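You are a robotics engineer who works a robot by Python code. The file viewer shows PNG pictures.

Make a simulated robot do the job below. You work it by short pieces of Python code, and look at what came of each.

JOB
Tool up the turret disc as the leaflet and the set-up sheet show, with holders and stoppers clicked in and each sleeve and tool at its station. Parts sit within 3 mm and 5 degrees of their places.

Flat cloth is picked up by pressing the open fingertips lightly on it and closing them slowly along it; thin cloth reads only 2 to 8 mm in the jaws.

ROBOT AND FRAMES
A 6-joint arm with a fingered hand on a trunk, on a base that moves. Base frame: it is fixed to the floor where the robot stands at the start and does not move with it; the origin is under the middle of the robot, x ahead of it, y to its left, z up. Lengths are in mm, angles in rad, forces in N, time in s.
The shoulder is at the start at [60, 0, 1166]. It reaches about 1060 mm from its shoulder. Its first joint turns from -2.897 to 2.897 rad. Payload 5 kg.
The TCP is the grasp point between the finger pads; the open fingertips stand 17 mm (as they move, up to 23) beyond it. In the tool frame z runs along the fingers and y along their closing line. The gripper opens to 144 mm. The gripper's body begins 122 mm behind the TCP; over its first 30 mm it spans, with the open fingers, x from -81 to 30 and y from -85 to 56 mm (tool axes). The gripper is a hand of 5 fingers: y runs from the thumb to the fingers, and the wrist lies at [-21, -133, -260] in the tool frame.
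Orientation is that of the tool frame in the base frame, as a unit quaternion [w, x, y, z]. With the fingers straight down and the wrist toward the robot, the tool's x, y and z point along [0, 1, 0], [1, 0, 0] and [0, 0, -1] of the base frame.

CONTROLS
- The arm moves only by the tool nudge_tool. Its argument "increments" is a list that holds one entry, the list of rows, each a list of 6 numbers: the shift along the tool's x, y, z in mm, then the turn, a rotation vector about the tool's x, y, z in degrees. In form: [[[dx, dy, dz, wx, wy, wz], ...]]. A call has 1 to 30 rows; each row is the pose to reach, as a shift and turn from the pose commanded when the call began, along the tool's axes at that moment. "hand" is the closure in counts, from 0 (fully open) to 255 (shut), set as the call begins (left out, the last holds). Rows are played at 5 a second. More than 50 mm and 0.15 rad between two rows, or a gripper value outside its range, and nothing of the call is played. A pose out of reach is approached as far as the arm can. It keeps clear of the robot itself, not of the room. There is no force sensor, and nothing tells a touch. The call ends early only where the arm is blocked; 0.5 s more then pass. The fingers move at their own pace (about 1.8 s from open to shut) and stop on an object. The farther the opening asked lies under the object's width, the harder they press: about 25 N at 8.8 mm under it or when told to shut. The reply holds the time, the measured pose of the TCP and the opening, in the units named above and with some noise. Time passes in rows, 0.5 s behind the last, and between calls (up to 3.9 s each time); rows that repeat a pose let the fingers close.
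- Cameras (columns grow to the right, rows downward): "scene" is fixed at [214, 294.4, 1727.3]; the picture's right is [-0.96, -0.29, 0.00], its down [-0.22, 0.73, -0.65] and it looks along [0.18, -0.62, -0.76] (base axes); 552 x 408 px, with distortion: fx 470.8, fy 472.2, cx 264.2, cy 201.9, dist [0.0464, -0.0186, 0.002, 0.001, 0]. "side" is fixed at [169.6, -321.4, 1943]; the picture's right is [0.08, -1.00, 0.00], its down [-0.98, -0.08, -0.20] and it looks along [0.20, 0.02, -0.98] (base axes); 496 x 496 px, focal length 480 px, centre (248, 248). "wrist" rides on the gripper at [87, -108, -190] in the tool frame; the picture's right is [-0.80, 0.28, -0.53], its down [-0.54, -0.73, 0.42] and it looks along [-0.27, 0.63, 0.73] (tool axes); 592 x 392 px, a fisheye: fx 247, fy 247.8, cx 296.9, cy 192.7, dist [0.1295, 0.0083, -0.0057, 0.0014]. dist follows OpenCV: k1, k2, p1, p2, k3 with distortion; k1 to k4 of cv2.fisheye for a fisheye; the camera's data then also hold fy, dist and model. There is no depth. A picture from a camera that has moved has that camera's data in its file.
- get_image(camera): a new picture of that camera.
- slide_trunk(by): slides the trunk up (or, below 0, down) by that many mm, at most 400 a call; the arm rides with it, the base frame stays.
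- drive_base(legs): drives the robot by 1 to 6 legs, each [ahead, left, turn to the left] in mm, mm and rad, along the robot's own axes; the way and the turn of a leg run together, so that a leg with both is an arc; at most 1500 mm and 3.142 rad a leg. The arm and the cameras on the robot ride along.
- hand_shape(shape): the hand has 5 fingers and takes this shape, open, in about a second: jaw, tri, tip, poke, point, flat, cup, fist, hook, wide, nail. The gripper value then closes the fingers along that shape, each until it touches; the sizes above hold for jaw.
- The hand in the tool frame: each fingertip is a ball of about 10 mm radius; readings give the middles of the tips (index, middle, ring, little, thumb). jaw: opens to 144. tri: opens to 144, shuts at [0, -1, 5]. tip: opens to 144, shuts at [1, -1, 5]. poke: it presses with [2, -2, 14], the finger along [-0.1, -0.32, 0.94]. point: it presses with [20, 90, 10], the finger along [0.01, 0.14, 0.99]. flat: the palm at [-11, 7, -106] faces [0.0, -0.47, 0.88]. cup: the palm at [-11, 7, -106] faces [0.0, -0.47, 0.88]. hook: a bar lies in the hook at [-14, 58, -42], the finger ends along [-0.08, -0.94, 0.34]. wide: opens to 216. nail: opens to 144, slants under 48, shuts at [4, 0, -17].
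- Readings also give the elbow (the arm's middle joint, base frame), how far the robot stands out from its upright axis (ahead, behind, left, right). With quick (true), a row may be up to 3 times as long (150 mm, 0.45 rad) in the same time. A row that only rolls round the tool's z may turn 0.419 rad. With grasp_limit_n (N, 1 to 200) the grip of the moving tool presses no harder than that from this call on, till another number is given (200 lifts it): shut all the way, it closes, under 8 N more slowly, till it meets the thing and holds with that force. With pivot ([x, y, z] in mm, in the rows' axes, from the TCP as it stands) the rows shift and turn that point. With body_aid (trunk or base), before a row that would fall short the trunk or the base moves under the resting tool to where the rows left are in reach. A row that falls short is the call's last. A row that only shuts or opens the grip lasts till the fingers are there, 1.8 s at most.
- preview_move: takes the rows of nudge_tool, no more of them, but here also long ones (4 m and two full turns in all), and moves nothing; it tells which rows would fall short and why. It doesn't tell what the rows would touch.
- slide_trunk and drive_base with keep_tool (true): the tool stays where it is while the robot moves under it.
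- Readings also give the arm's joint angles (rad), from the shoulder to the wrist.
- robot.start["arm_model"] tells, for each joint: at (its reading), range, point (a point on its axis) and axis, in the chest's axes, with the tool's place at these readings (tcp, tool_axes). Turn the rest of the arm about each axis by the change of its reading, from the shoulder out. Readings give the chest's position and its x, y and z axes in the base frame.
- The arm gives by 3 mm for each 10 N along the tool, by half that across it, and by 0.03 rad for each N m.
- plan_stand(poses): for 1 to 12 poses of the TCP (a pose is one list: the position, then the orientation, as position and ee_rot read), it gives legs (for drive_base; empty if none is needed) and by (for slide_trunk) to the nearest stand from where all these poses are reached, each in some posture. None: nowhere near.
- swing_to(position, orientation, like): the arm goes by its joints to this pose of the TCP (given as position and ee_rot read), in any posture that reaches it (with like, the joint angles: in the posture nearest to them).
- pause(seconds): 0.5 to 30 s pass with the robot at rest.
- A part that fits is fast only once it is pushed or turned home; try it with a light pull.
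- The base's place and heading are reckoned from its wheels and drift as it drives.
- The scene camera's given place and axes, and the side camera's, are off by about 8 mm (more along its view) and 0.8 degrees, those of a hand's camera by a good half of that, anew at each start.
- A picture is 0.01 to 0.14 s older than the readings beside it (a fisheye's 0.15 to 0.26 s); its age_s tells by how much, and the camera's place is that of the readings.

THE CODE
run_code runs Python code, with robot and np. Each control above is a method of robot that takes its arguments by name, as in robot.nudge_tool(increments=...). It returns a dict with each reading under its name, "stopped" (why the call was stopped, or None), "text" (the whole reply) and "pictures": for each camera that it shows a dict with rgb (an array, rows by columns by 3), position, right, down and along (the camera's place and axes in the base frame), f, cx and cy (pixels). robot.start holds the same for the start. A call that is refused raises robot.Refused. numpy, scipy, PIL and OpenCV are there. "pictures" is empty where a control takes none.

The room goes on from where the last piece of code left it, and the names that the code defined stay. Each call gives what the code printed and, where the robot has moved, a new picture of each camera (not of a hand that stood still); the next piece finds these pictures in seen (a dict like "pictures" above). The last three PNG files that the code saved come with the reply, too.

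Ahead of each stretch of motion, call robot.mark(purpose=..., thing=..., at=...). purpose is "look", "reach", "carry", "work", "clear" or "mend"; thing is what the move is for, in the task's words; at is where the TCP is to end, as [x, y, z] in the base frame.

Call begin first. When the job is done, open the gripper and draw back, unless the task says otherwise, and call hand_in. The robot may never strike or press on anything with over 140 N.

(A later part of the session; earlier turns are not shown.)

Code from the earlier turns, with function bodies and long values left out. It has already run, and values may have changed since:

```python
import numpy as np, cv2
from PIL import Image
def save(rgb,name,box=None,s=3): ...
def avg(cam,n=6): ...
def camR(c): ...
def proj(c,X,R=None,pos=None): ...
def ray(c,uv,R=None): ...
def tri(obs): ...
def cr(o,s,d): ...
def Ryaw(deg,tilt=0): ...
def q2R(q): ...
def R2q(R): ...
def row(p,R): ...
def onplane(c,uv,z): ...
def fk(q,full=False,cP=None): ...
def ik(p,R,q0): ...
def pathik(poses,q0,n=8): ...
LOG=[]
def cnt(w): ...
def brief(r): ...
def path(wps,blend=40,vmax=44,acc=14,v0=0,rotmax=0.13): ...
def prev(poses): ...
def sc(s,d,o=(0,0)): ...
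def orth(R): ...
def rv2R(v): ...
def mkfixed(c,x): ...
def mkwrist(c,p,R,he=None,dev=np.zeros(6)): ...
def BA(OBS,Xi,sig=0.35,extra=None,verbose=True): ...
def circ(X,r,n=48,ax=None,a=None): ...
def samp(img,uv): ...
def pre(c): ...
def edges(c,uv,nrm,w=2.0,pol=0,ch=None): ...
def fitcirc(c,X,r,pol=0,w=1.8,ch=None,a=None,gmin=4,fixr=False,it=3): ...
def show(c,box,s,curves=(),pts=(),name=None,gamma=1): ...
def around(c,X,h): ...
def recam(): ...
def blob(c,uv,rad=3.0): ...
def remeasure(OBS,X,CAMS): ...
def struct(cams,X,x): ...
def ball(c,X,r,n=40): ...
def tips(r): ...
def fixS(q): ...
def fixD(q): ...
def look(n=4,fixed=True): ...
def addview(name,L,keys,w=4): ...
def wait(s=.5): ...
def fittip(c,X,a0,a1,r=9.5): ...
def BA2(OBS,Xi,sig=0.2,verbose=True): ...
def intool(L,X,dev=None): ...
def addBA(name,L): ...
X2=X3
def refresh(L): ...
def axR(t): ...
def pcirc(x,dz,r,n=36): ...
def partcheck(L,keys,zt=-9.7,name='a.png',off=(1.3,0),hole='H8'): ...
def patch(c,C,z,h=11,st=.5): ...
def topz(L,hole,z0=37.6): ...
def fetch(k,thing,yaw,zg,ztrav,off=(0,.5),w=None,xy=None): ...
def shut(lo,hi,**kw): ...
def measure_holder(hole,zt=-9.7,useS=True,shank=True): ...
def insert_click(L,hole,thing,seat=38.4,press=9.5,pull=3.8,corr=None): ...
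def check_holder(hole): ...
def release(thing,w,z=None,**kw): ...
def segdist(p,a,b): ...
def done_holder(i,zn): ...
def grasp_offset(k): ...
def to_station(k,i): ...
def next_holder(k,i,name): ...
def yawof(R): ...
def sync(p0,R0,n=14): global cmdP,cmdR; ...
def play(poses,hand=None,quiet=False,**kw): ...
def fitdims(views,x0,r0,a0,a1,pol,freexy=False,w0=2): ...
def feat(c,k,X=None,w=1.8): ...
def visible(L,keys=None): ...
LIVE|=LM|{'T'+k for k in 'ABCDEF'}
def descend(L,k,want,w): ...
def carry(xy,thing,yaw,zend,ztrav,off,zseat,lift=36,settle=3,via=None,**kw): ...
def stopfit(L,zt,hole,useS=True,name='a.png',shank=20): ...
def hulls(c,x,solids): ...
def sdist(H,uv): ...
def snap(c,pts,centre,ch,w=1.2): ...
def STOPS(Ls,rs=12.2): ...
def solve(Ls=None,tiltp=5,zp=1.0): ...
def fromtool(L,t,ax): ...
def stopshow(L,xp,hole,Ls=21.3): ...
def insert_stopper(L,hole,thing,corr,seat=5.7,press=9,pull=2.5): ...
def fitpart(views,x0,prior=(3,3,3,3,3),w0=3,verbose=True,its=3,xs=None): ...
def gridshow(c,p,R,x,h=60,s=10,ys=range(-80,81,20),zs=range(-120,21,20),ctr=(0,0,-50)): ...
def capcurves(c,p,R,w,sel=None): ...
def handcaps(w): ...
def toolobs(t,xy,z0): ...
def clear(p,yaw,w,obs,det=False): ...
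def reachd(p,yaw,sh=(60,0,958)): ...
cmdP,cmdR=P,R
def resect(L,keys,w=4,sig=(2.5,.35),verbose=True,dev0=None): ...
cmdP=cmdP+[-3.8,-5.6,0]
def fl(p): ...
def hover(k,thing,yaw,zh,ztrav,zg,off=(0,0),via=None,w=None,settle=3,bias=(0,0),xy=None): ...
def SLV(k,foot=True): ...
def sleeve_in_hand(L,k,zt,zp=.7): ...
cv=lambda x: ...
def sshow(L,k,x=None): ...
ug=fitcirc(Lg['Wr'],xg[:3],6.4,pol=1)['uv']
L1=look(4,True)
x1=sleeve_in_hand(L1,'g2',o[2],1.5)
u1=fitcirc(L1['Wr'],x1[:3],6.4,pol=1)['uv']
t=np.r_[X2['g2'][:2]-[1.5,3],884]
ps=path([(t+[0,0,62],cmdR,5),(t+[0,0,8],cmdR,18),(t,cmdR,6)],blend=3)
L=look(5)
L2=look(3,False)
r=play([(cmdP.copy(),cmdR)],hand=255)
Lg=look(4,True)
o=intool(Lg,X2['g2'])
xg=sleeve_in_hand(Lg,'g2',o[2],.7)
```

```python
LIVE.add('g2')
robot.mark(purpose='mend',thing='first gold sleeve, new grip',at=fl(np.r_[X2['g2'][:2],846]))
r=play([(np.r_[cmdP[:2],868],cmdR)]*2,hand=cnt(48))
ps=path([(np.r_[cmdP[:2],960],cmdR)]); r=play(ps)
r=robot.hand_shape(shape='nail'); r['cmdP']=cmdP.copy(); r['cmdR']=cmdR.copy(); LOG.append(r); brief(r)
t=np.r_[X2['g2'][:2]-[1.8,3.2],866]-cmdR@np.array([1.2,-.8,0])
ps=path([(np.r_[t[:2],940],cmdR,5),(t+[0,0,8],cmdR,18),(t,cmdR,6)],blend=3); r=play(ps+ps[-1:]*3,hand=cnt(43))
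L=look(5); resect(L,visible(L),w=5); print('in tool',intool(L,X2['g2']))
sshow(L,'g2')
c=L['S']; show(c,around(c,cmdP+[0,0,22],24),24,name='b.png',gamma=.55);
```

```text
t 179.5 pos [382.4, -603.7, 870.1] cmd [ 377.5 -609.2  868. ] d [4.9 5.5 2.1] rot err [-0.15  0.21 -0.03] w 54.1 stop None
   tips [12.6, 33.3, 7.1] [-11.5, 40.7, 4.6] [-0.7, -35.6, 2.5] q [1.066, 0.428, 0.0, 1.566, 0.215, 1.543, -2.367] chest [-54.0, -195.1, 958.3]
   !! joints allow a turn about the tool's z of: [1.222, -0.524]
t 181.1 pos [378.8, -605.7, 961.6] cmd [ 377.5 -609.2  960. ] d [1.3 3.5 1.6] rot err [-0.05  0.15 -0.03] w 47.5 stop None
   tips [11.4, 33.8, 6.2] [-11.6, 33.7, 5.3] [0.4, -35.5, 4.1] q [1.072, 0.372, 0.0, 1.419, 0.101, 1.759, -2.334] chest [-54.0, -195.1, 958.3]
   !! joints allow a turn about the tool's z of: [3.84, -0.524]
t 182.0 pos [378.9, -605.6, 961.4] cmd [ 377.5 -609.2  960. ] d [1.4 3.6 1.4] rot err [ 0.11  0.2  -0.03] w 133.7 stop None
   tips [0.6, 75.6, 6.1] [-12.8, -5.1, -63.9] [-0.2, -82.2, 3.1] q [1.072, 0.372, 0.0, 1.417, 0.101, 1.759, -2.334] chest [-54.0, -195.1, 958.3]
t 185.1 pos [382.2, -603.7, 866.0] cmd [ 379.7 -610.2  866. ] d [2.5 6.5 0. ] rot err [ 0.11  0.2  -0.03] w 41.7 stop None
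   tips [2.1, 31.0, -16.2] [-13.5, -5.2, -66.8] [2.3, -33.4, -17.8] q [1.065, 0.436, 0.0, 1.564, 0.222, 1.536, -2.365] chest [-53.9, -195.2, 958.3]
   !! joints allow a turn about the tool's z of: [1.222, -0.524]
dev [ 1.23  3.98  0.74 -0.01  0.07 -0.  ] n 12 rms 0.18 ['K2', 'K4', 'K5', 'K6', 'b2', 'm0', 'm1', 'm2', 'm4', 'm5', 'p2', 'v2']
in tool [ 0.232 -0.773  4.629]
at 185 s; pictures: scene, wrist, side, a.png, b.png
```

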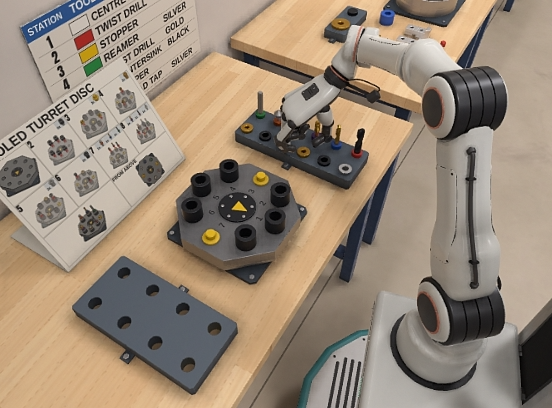

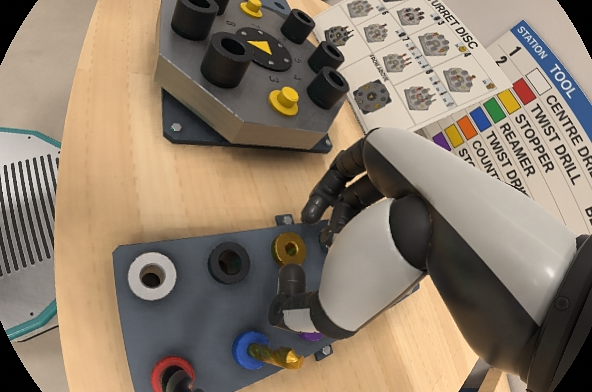

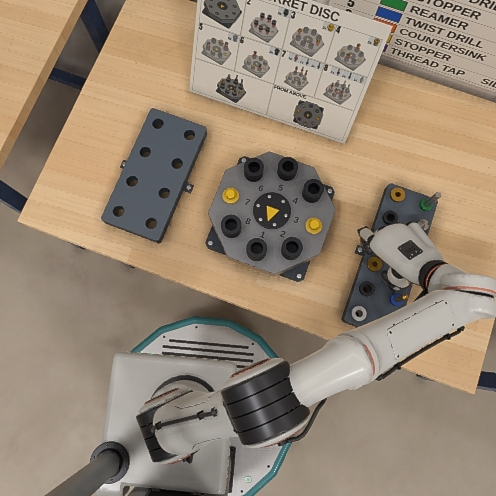

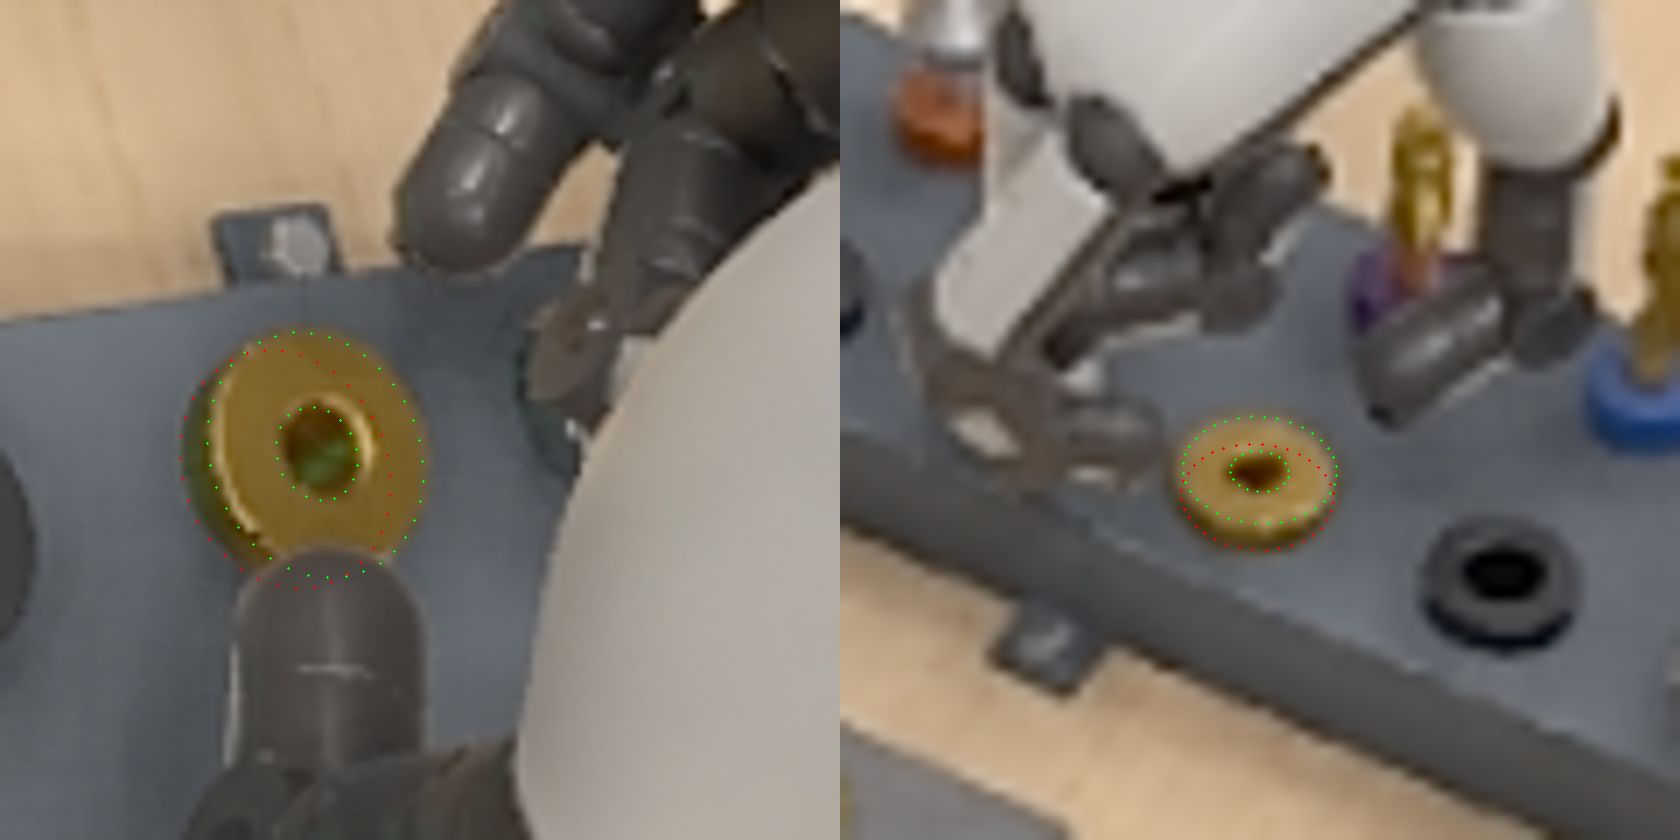

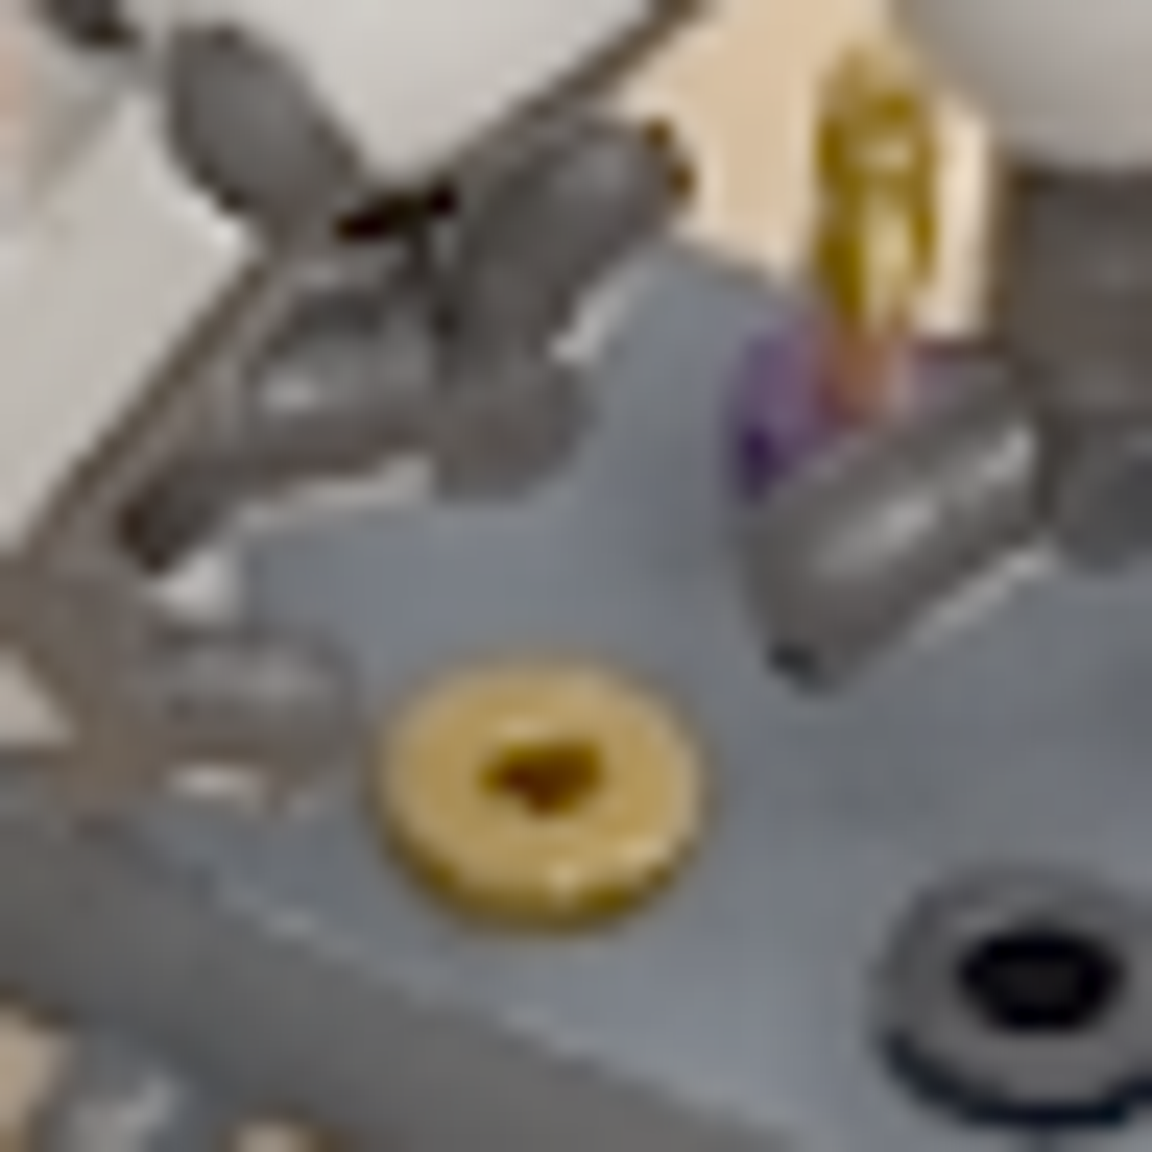

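```python
import inspect
L=look(4); visible(L) if False else None
ks=visible(L); print(ks)
resect(L,ks)
print(intool(L,X2['g2']))
c=L['Wr']
Image.fromarray(np.clip(L['raw']['rgb'],0,255).astype(np.uint8)).resize((1184,784),Image.BICUBIC).save('w.png')
sshow(L,'g2')
```

```text
['K2', 'K4', 'K5', 'K6', 'b2', 'm0', 'm1', 'm2', 'm4', 'm5', 'p2', 'v2']
dev [ 1.26  4.21  0.1   0.09 -0.01 -0.03] n 12 rms 0.18 ['K2', 'K4', 'K5', 'K6', 'b2', 'm0', 'm1', 'm2', 'm4', 'm5', 'p2', 'v2']
[ 0.056 -0.94   3.986]
at 185 s; pictures: w.png, a.png
```

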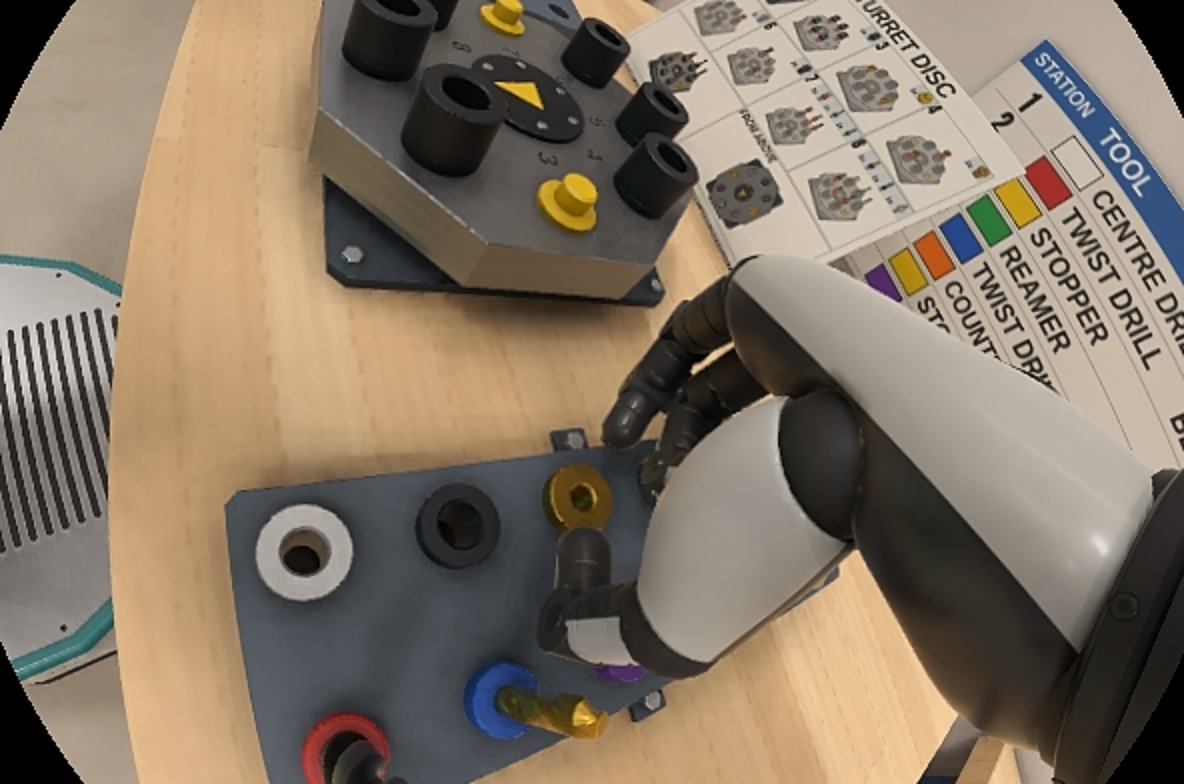

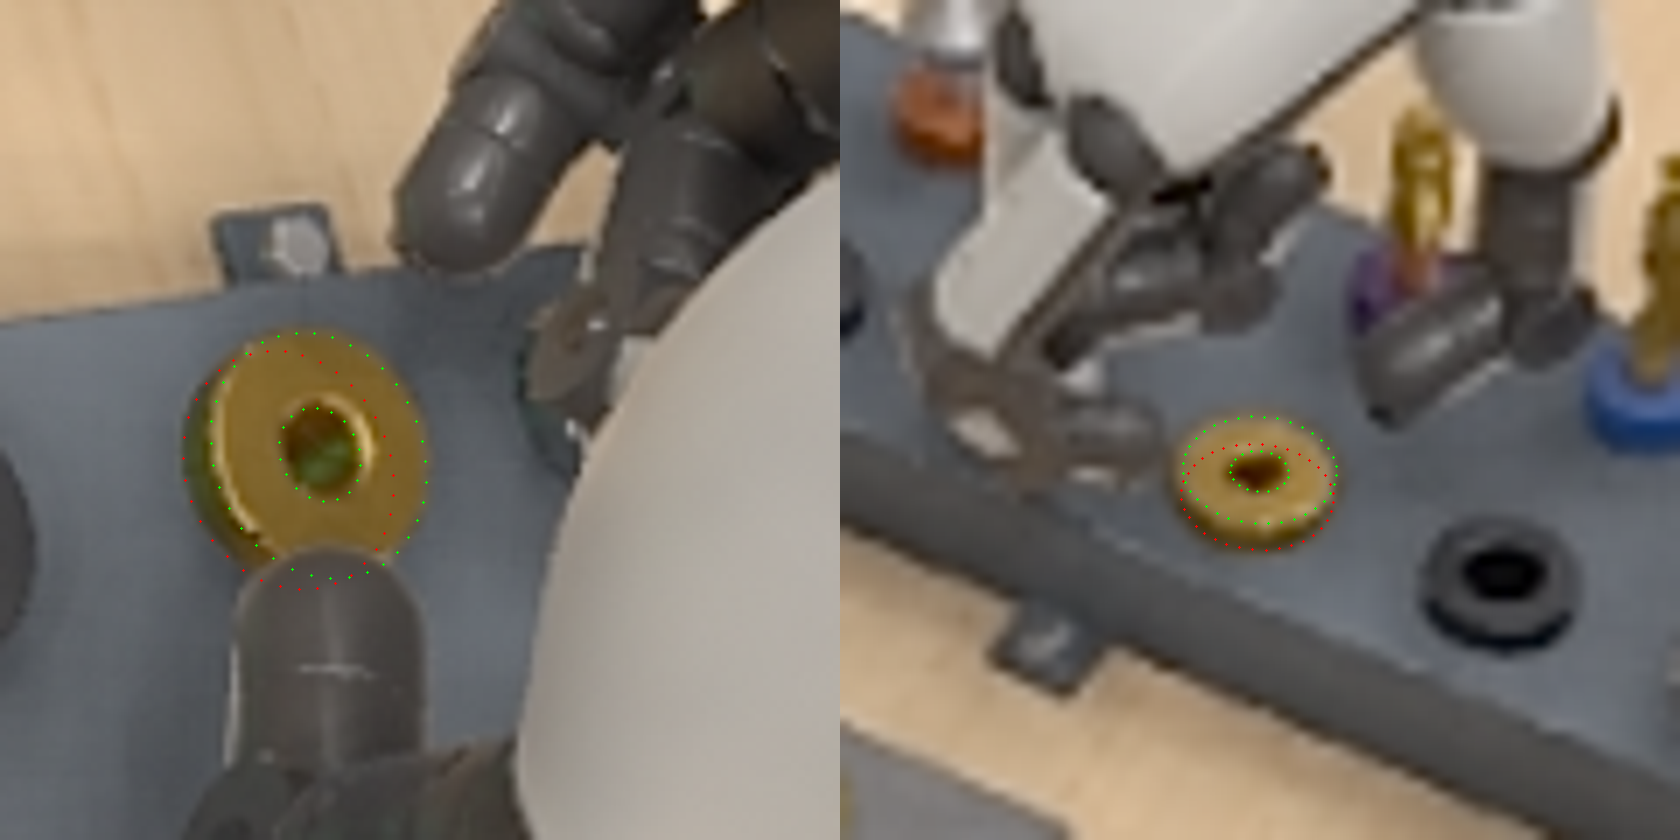

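```python
robot.mark(purpose='reach',thing='gold sleeve',at=fl(np.r_[cmdP[:2],845.5]))
r=descend(L,'g2',(1.4,-.6,-16.7),43)
r=play([(cmdP.copy(),cmdR)]*4,hand=255)
print(r['gripper_width'],r['fingertips'])
L=look(3); ks=[k for k in visible(L) if k!='g2']; resect(L,ks); print(intool(L,X2['g2'])); sshow(L,'g2')
```

```text
move [  0.49  -1.3  -20.69]
t 186.6 pos [385.0, -605.4, 847.4] cmd [ 380.2 -611.5  845.3] d [4.8 6.1 2.1] rot err [-0.    0.   -0.03] w 41.8 stop None
   tips [2.1, 31.0, -16.2] [-13.5, -5.2, -66.8] [2.3, -33.4, -17.8] q [1.065, 0.463, 0.0, 1.574, 0.244, 1.499, -2.375] chest [-54.0, -195.1, 958.4]
   !! joints allow a turn about the tool's z of: [1.222, -0.524]
t 188.3 pos [383.7, -605.5, 846.0] cmd [ 380.2 -611.5  845.3] d [3.5 6.  0.7] rot err [ 0.05  0.1  -0.03] w 28.4 stop None
   tips [4.3, 23.0, -17.1] [-11.1, -5.1, -79.0] [2.8, -26.4, -19.2] q [1.065, 0.463, 0.0, 1.574, 0.241, 1.499, -2.375] chest [-54.0, -195.2, 958.3]
   !! joints allow a turn about the tool's z of: [1.222, -0.524]
28.4 [[4.3, 23.0, -17.1], [-11.1, -5.1, -79.0], [-35.0, -9.6, -89.7], [-50.5, -8.5, -97.1], [2.8, -26.4, -19.2]]
dev [ 1.51  3.16  1.21  0.16 -0.06 -0.01] n 9 rms 0.18 ['K2', 'K4', 'K5', 'm0', 'm1', 'm2', 'm5', 'p2', 'v2']
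[  2.436  -0.163 -15.581]
at 188 s; pictures: scene, wrist, side, a.png
```

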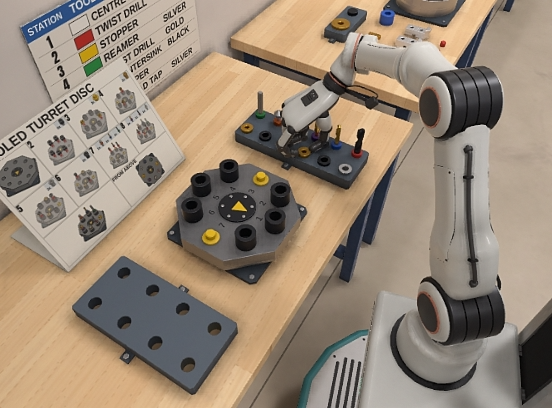

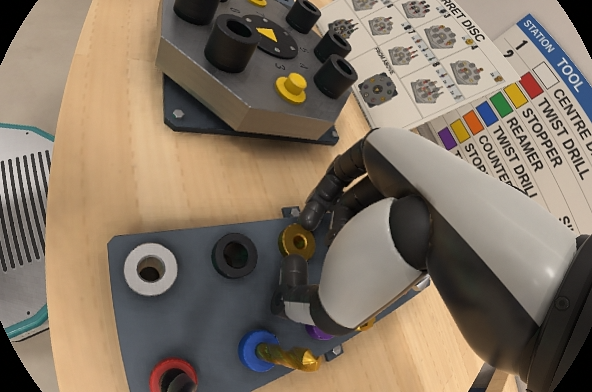

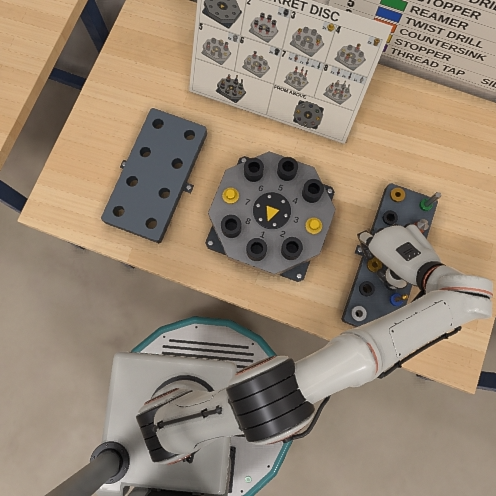

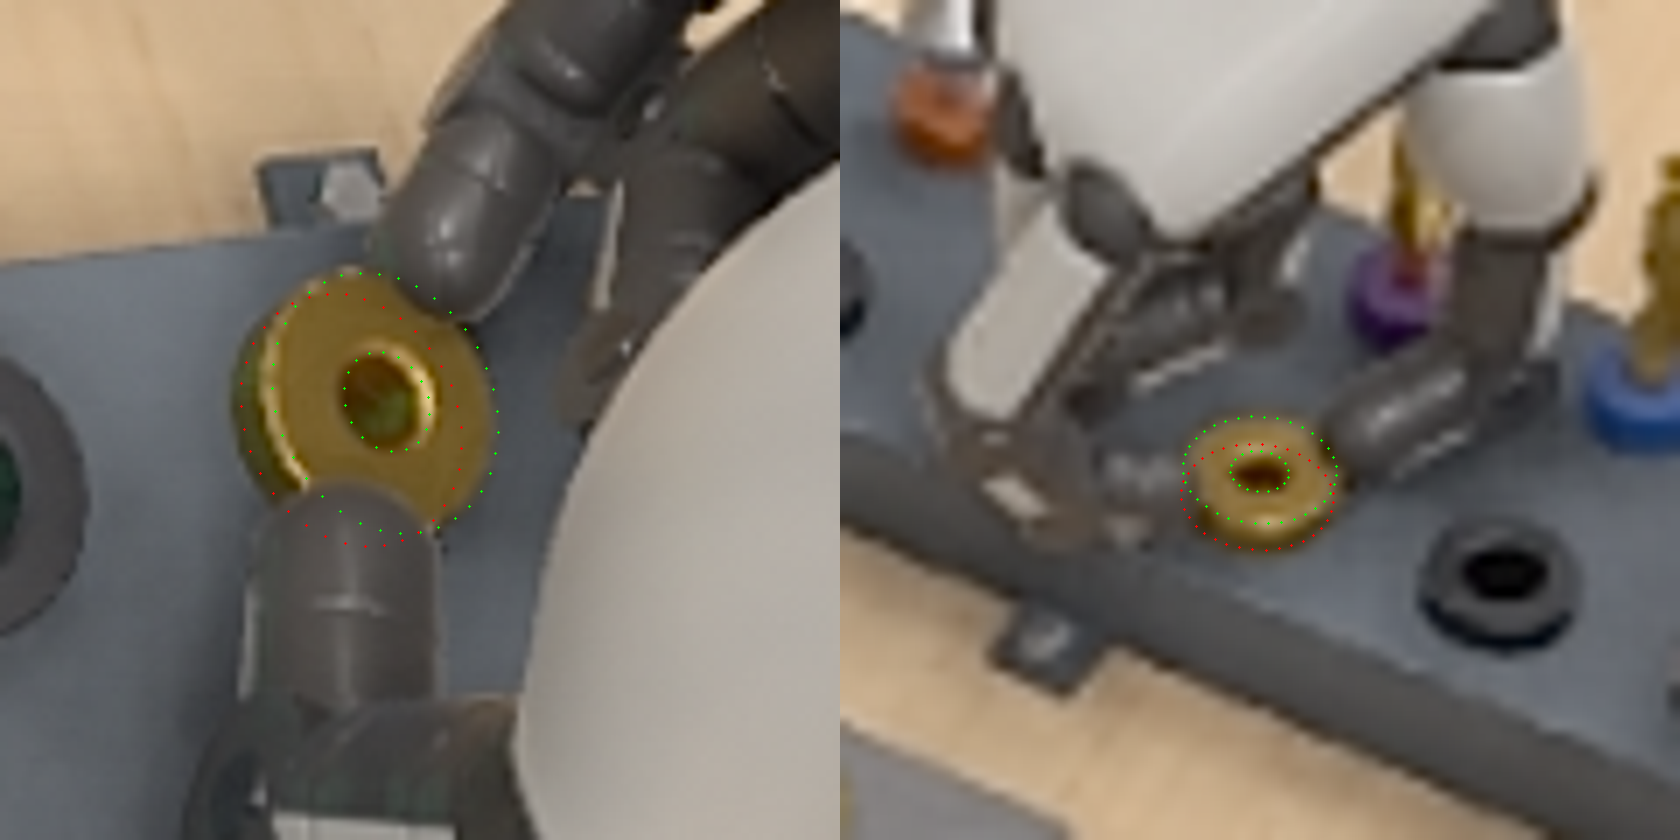

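```python
robot.mark(purpose='carry',thing='gold sleeve',at=fl(np.r_[X2['K1'][:2],914]))
ps=path([(cmdP+[0,0,16],cmdR,6)])
r=play(ps+ps[-1:]*2)
L=look(3); ks=[k for k in visible(L) if k!='g2']; resect(L,ks)
x=sleeve_in_hand(L,'g2',-12,zp=4); print(x.round(2)); sshow(L,'g2',x)
```

```text
t 189.4 pos [384.1, -604.9, 861.4] cmd [ 380.2 -611.5  861.3] d [3.9 6.6 0.1] rot err [ 0.15  0.05 -0.03] w 24.3 stop None
   tips [3.8, 21.5, -16.1] [-11.4, -3.7, -84.2] [3.0, -25.6, -17.0] q [1.065, 0.445, 0.0, 1.562, 0.225, 1.531, -2.368] chest [-53.8, -195.2, 958.3]
   !! joints allow a turn about the tool's z of: [1.222, -0.524]
dev [ 0.99  3.3   1.06 -0.03  0.04 -0.01] n 12 rms 0.21 ['K2', 'K4', 'K5', 'K6', 'b2', 'm0', 'm1', 'm2', 'm4', 'm5', 'p2', 'v2']
part [ 380.94 -606.77  869.32    2.18    2.36] (0, 6.4) n18 -0.01/0.37; (0.5, 16.8) n31 0.04/0.34; (-7.6, 16.7) n11 0.77/0.72;
in tool [ 1.28  0.57 -6.95]
[ 380.94 -606.77  869.32    2.18    2.36]
at 189 s; pictures: scene, wrist, side, a.png
```

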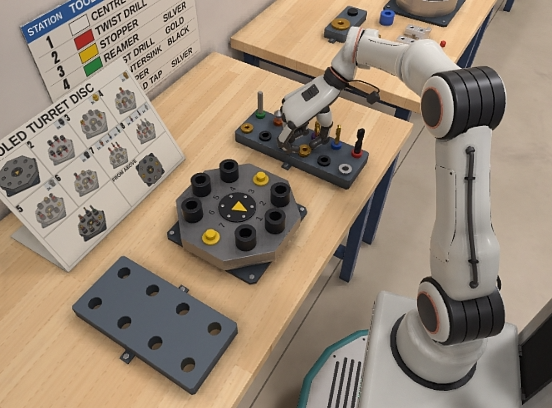

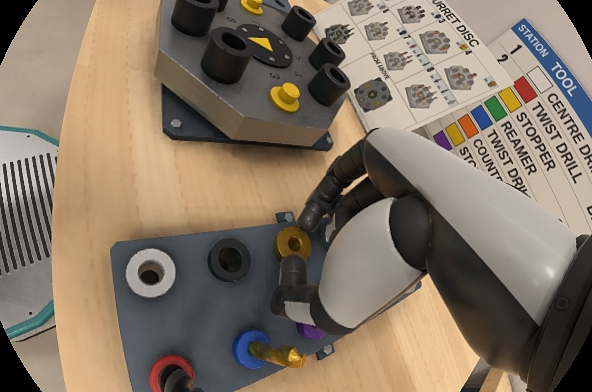

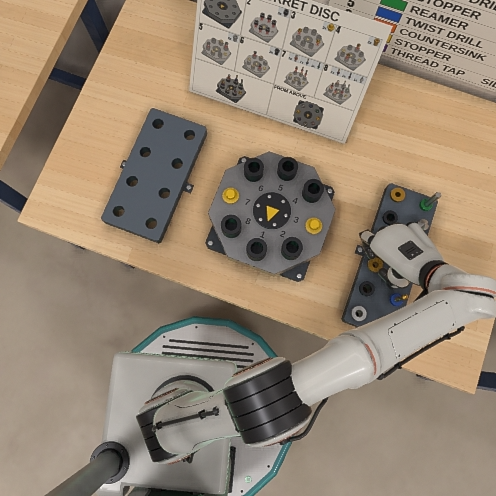

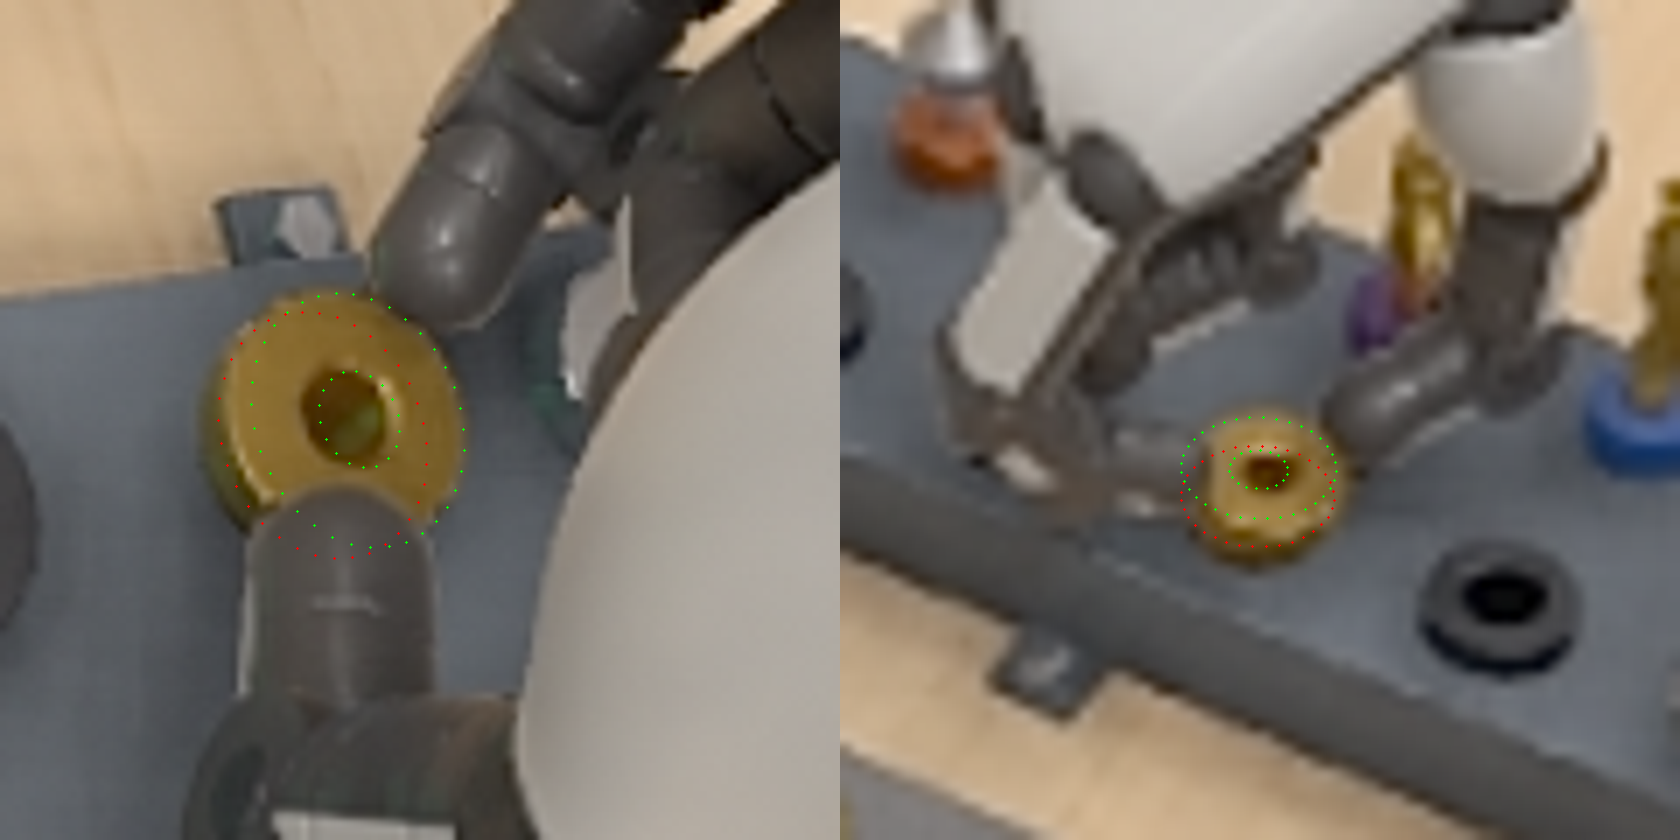

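```python
L=look(4); ks=[k for k in visible(L) if k!='g2']; resect(L,ks)
x0=np.r_[X2['g2']+[-1.5,0,6],0,0]
xw,M=fitpart([(L['Wr'],SLV('g2',False),1),(L['S'],SLV('g2',False),1)],x0,prior=(3,3,5,8,8),w0=4)
print(intool(L,xw[:3]))
cv=[pcirc(xw,.5,16.8),pcirc(xw,0,6.4,18),(pcirc(xw,-7.6,16.7),0)]
a=show(L['Wr'],(255,200,345,290),9,cv,gamma=.7); c=L['S']; b=show(c,around(c,xw[:3],27),15,cv,gamma=.7)
Image.fromarray(np.hstack([a,b])).save('a.png')
a=show(L['Wr'],(255,200,345,290),9,[],gamma=.7); b=show(c,around(c,xw[:3],27),15,[],gamma=.7)
Image.fromarray(np.hstack([a,b])).save('b.png')
print(robot.get_image(camera='wrist')['text'])
```

```text
dev [ 0.99  3.29  1.07 -0.03  0.04 -0.01] n 12 rms 0.21 ['K2', 'K4', 'K5', 'K6', 'b2', 'm0', 'm1', 'm2', 'm4', 'm5', 'p2', 'v2']
part [ 378.46 -605.51  870.13   -3.87   -5.06] (0, 6.4) n48 0.05/0.13; (0.5, 16.8) n40 -0.05/0.29; (0, 6.4) n48 0.14/0.16; (0.5, 16.8) n43 0.04/0.18;
[ 3.743 -0.725 -7.752]
taken
at 189 s; pictures: a.png, b.png
```

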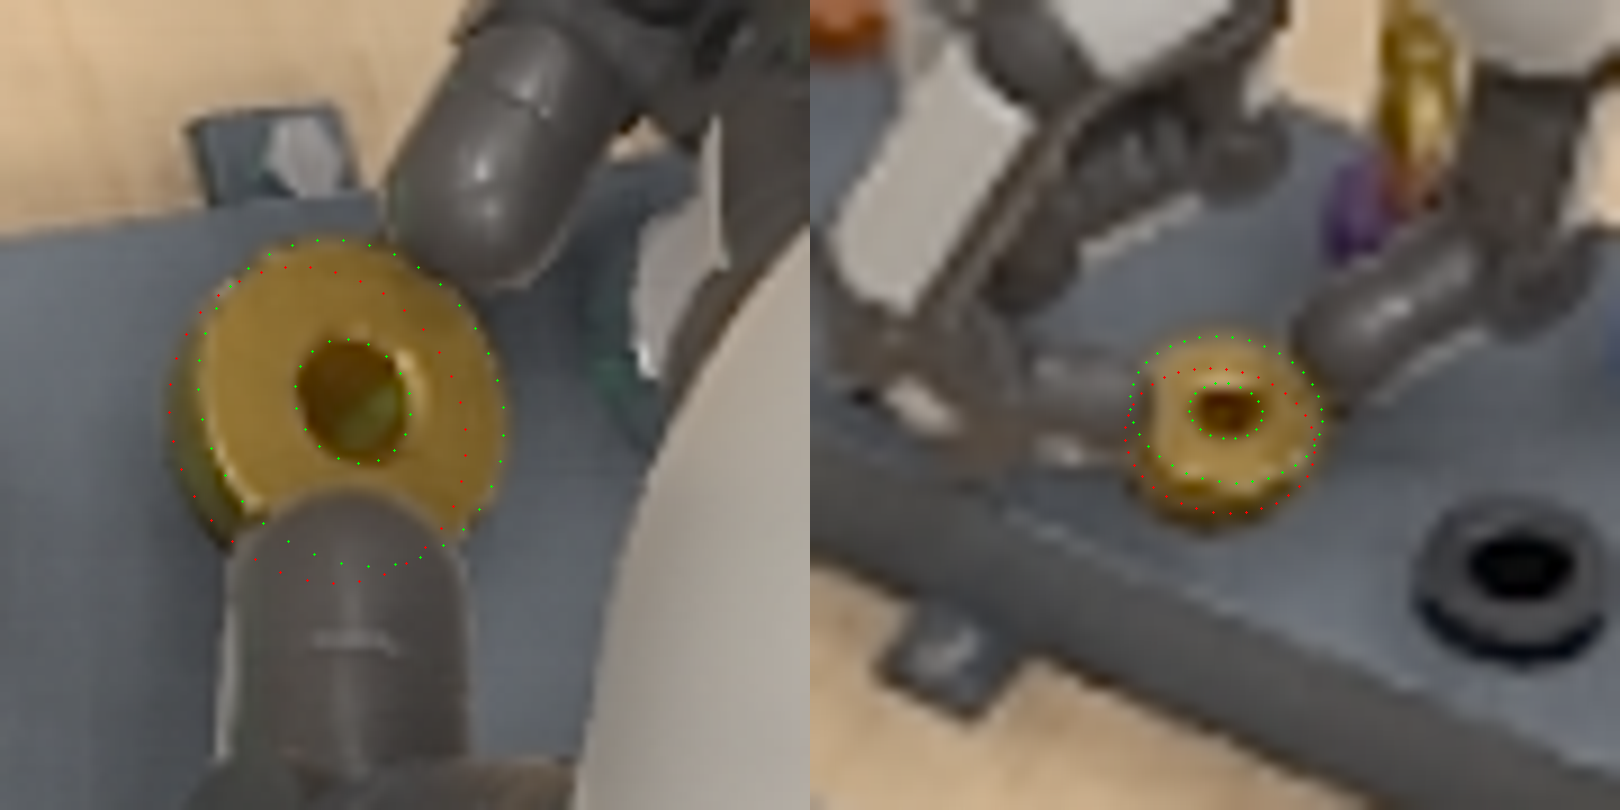

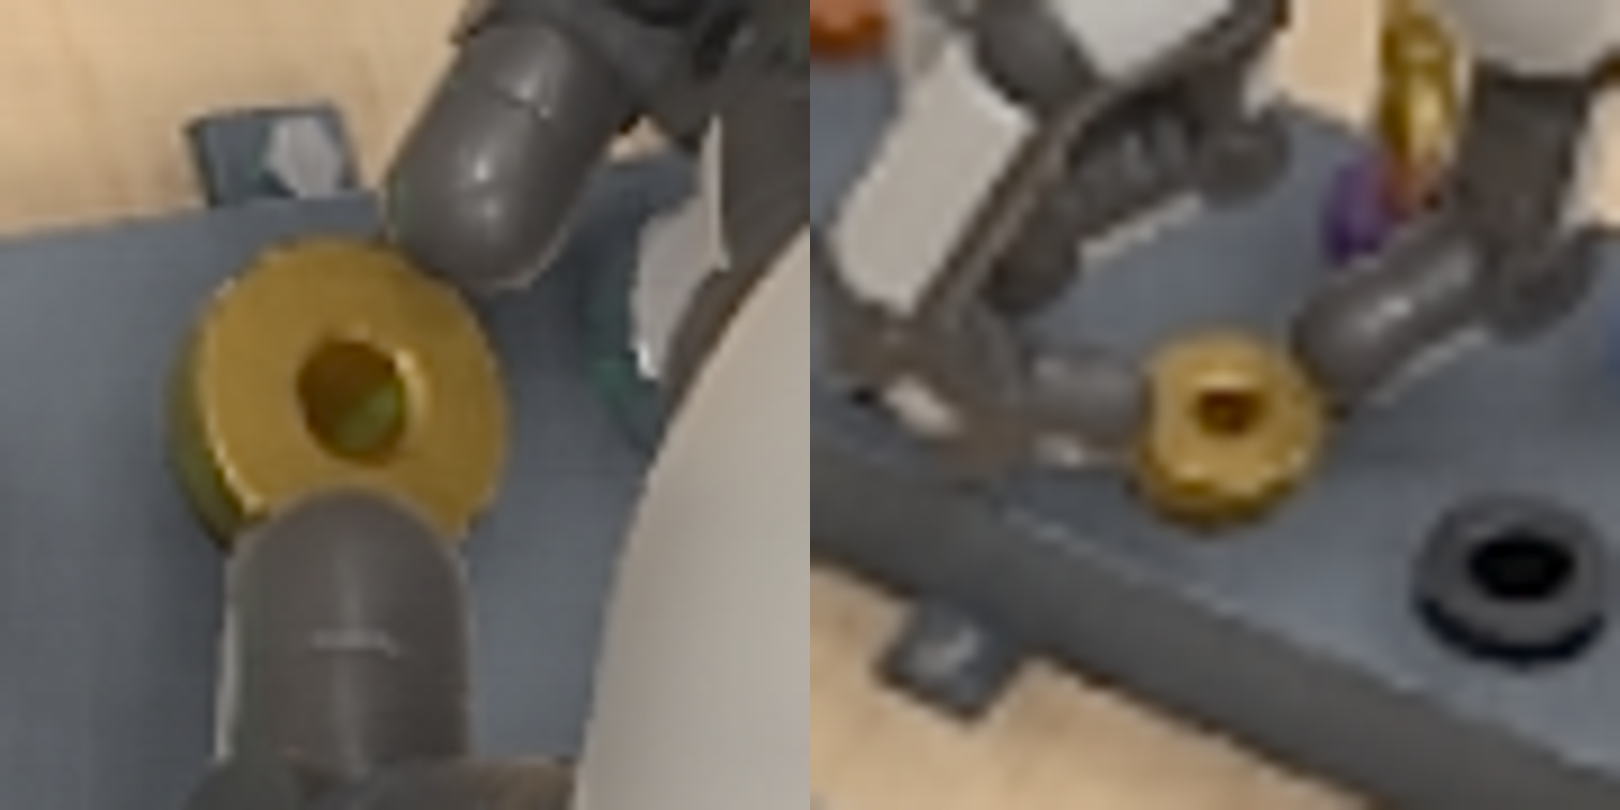

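```python
d=np.r_[X2['g2'][:2]-xw[:2],8.]; print(d)
ps=path([(cmdP+d,cmdR,4)])
r=play(ps+ps[-1:]*4)
L=look(4); ks=[k for k in visible(L) if k!='g2']; resect(L,ks)
def sfit(L,k,x0,w0=4,pz=4):
    xw,M=fitpart([(L['Wr'],SLV(k,False),1),(L['S'],SLV(k,False),1)],x0,prior=(3,3,pz,8,8),w0=w0)
    print('in tool',intool(L,xw[:3]).round(2))
    rb={'g':6.4,'v':8.1,'b':9.9}[k[0]]
    cv=[pcirc(xw,.5,16.8),pcirc(xw,0,rb,18),(pcirc(xw,-7.6,16.7),0)]
    a=show(L['Wr'],(255,200,345,290),9,cv,gamma=.7); c=L['S']; b=show(c,around(c,xw[:3]-[0,0,8],27),15,cv,gamma=.7)
    Image.fromarray(np.hstack([a,b])).save('a.png'); return xw
xw=sfit(L,'g2',np.r_[xw[:3]+d,0,0])
```

```text
[ 1.712 -0.924  8.   ]
t 190.9 pos [384.8, -605.1, 868.3] cmd [ 381.9 -612.4  869.3] d [ 2.9  7.3 -1. ] rot err [ 0.05  0.1  -0.03] w 23.5 stop None
   tips [3.8, 21.5, -16.1] [-11.4, -3.7, -84.2] [3.0, -25.6, -17.0] q [1.063, 0.445, 0.0, 1.545, 0.215, 1.546, -2.361] chest [-53.9, -195.2, 958.3]
   !! joints allow a turn about the tool's z of: [1.222, -0.524]
dev [ 1.35  2.81  0.23  0.    0.04 -0.01] n 12 rms 0.18 ['K2', 'K4', 'K5', 'K6', 'b2', 'm0', 'm1', 'm2', 'm4', 'm5', 'p2', 'v2']
part [ 380.11 -606.99  877.12   -2.14   -2.9 ] (0, 6.4) n48 0.13/0.15; (0.5, 16.8) n37 -0.14/0.24; (0, 6.4) n48 0.10/0.27; (0.5, 16.8) n46 -0.12/0.20;
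in tool [ 3.93 -1.12 -7.57]
at 191 s; pictures: scene, wrist, side, a.png
```

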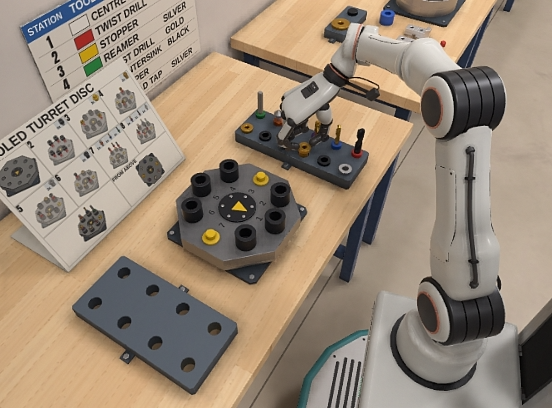

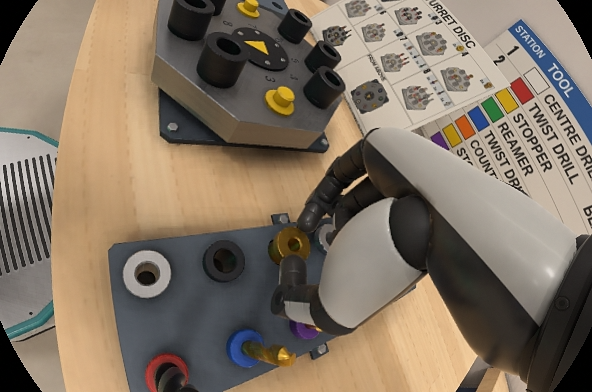

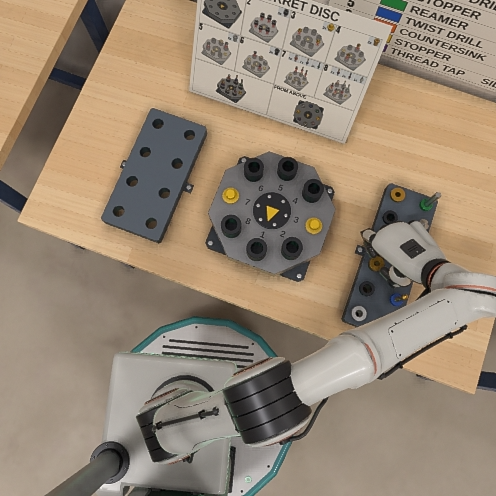

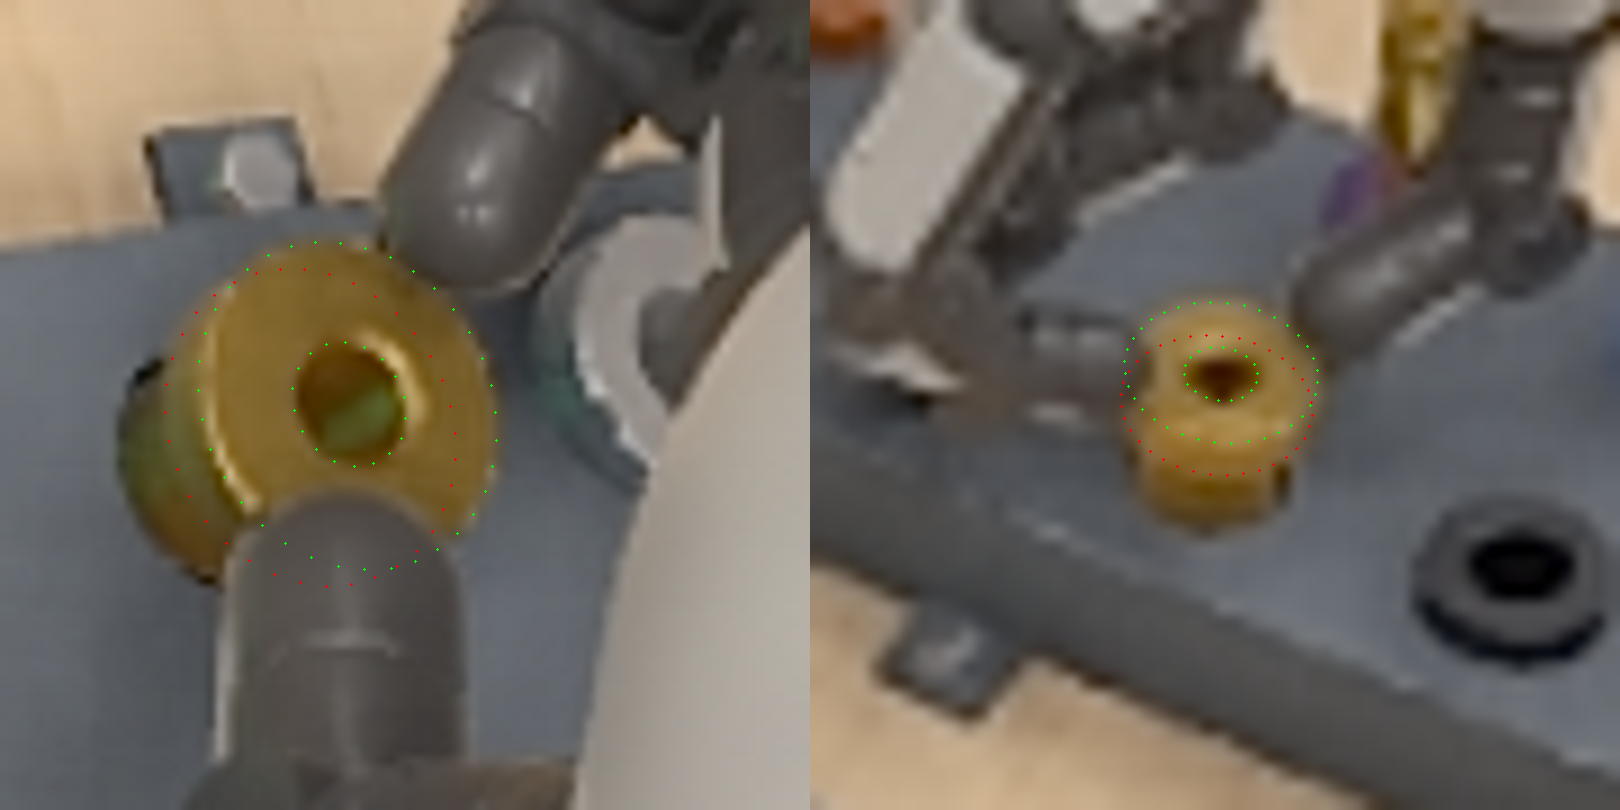

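```python
r=robot.pause(seconds=3); r['cmdP']=cmdP.copy(); r['cmdR']=cmdR.copy(); LOG.append(r)
print(r['gripper_width'],r['fingertips'],r['position'])
L=look(4); ks=[k for k in visible(L) if k!='g2']; resect(L,ks)
xw=sfit(L,'g2',np.r_[xw[:3],0,0],w0=2.5)
```

```text
23.4 [[2.8, 22.6, -15.6], [-11.4, -3.7, -84.2], [-34.7, -6.5, -94.1], [-54.1, -8.0, -100.5], [2.7, -25.2, -17.2]] [384.8, -605.0, 868.2]
dev [ 1.35  2.76  0.4  -0.05  0.07 -0.02] n 12 rms 0.18 ['K2', 'K4', 'K5', 'K6', 'b2', 'm0', 'm1', 'm2', 'm4', 'm5', 'p2', 'v2']
part [ 380.72 -606.97  877.16   -1.78   -1.42] (0, 6.4) n48 0.17/0.11; (0.5, 16.8) n39 -0.11/0.18; (0, 6.4) n48 0.15/0.42; (0.5, 16.8) n43 -0.11/0.26;
in tool [ 3.64 -0.57 -7.45]
at 194 s; pictures: scene, wrist, side, a.png
```

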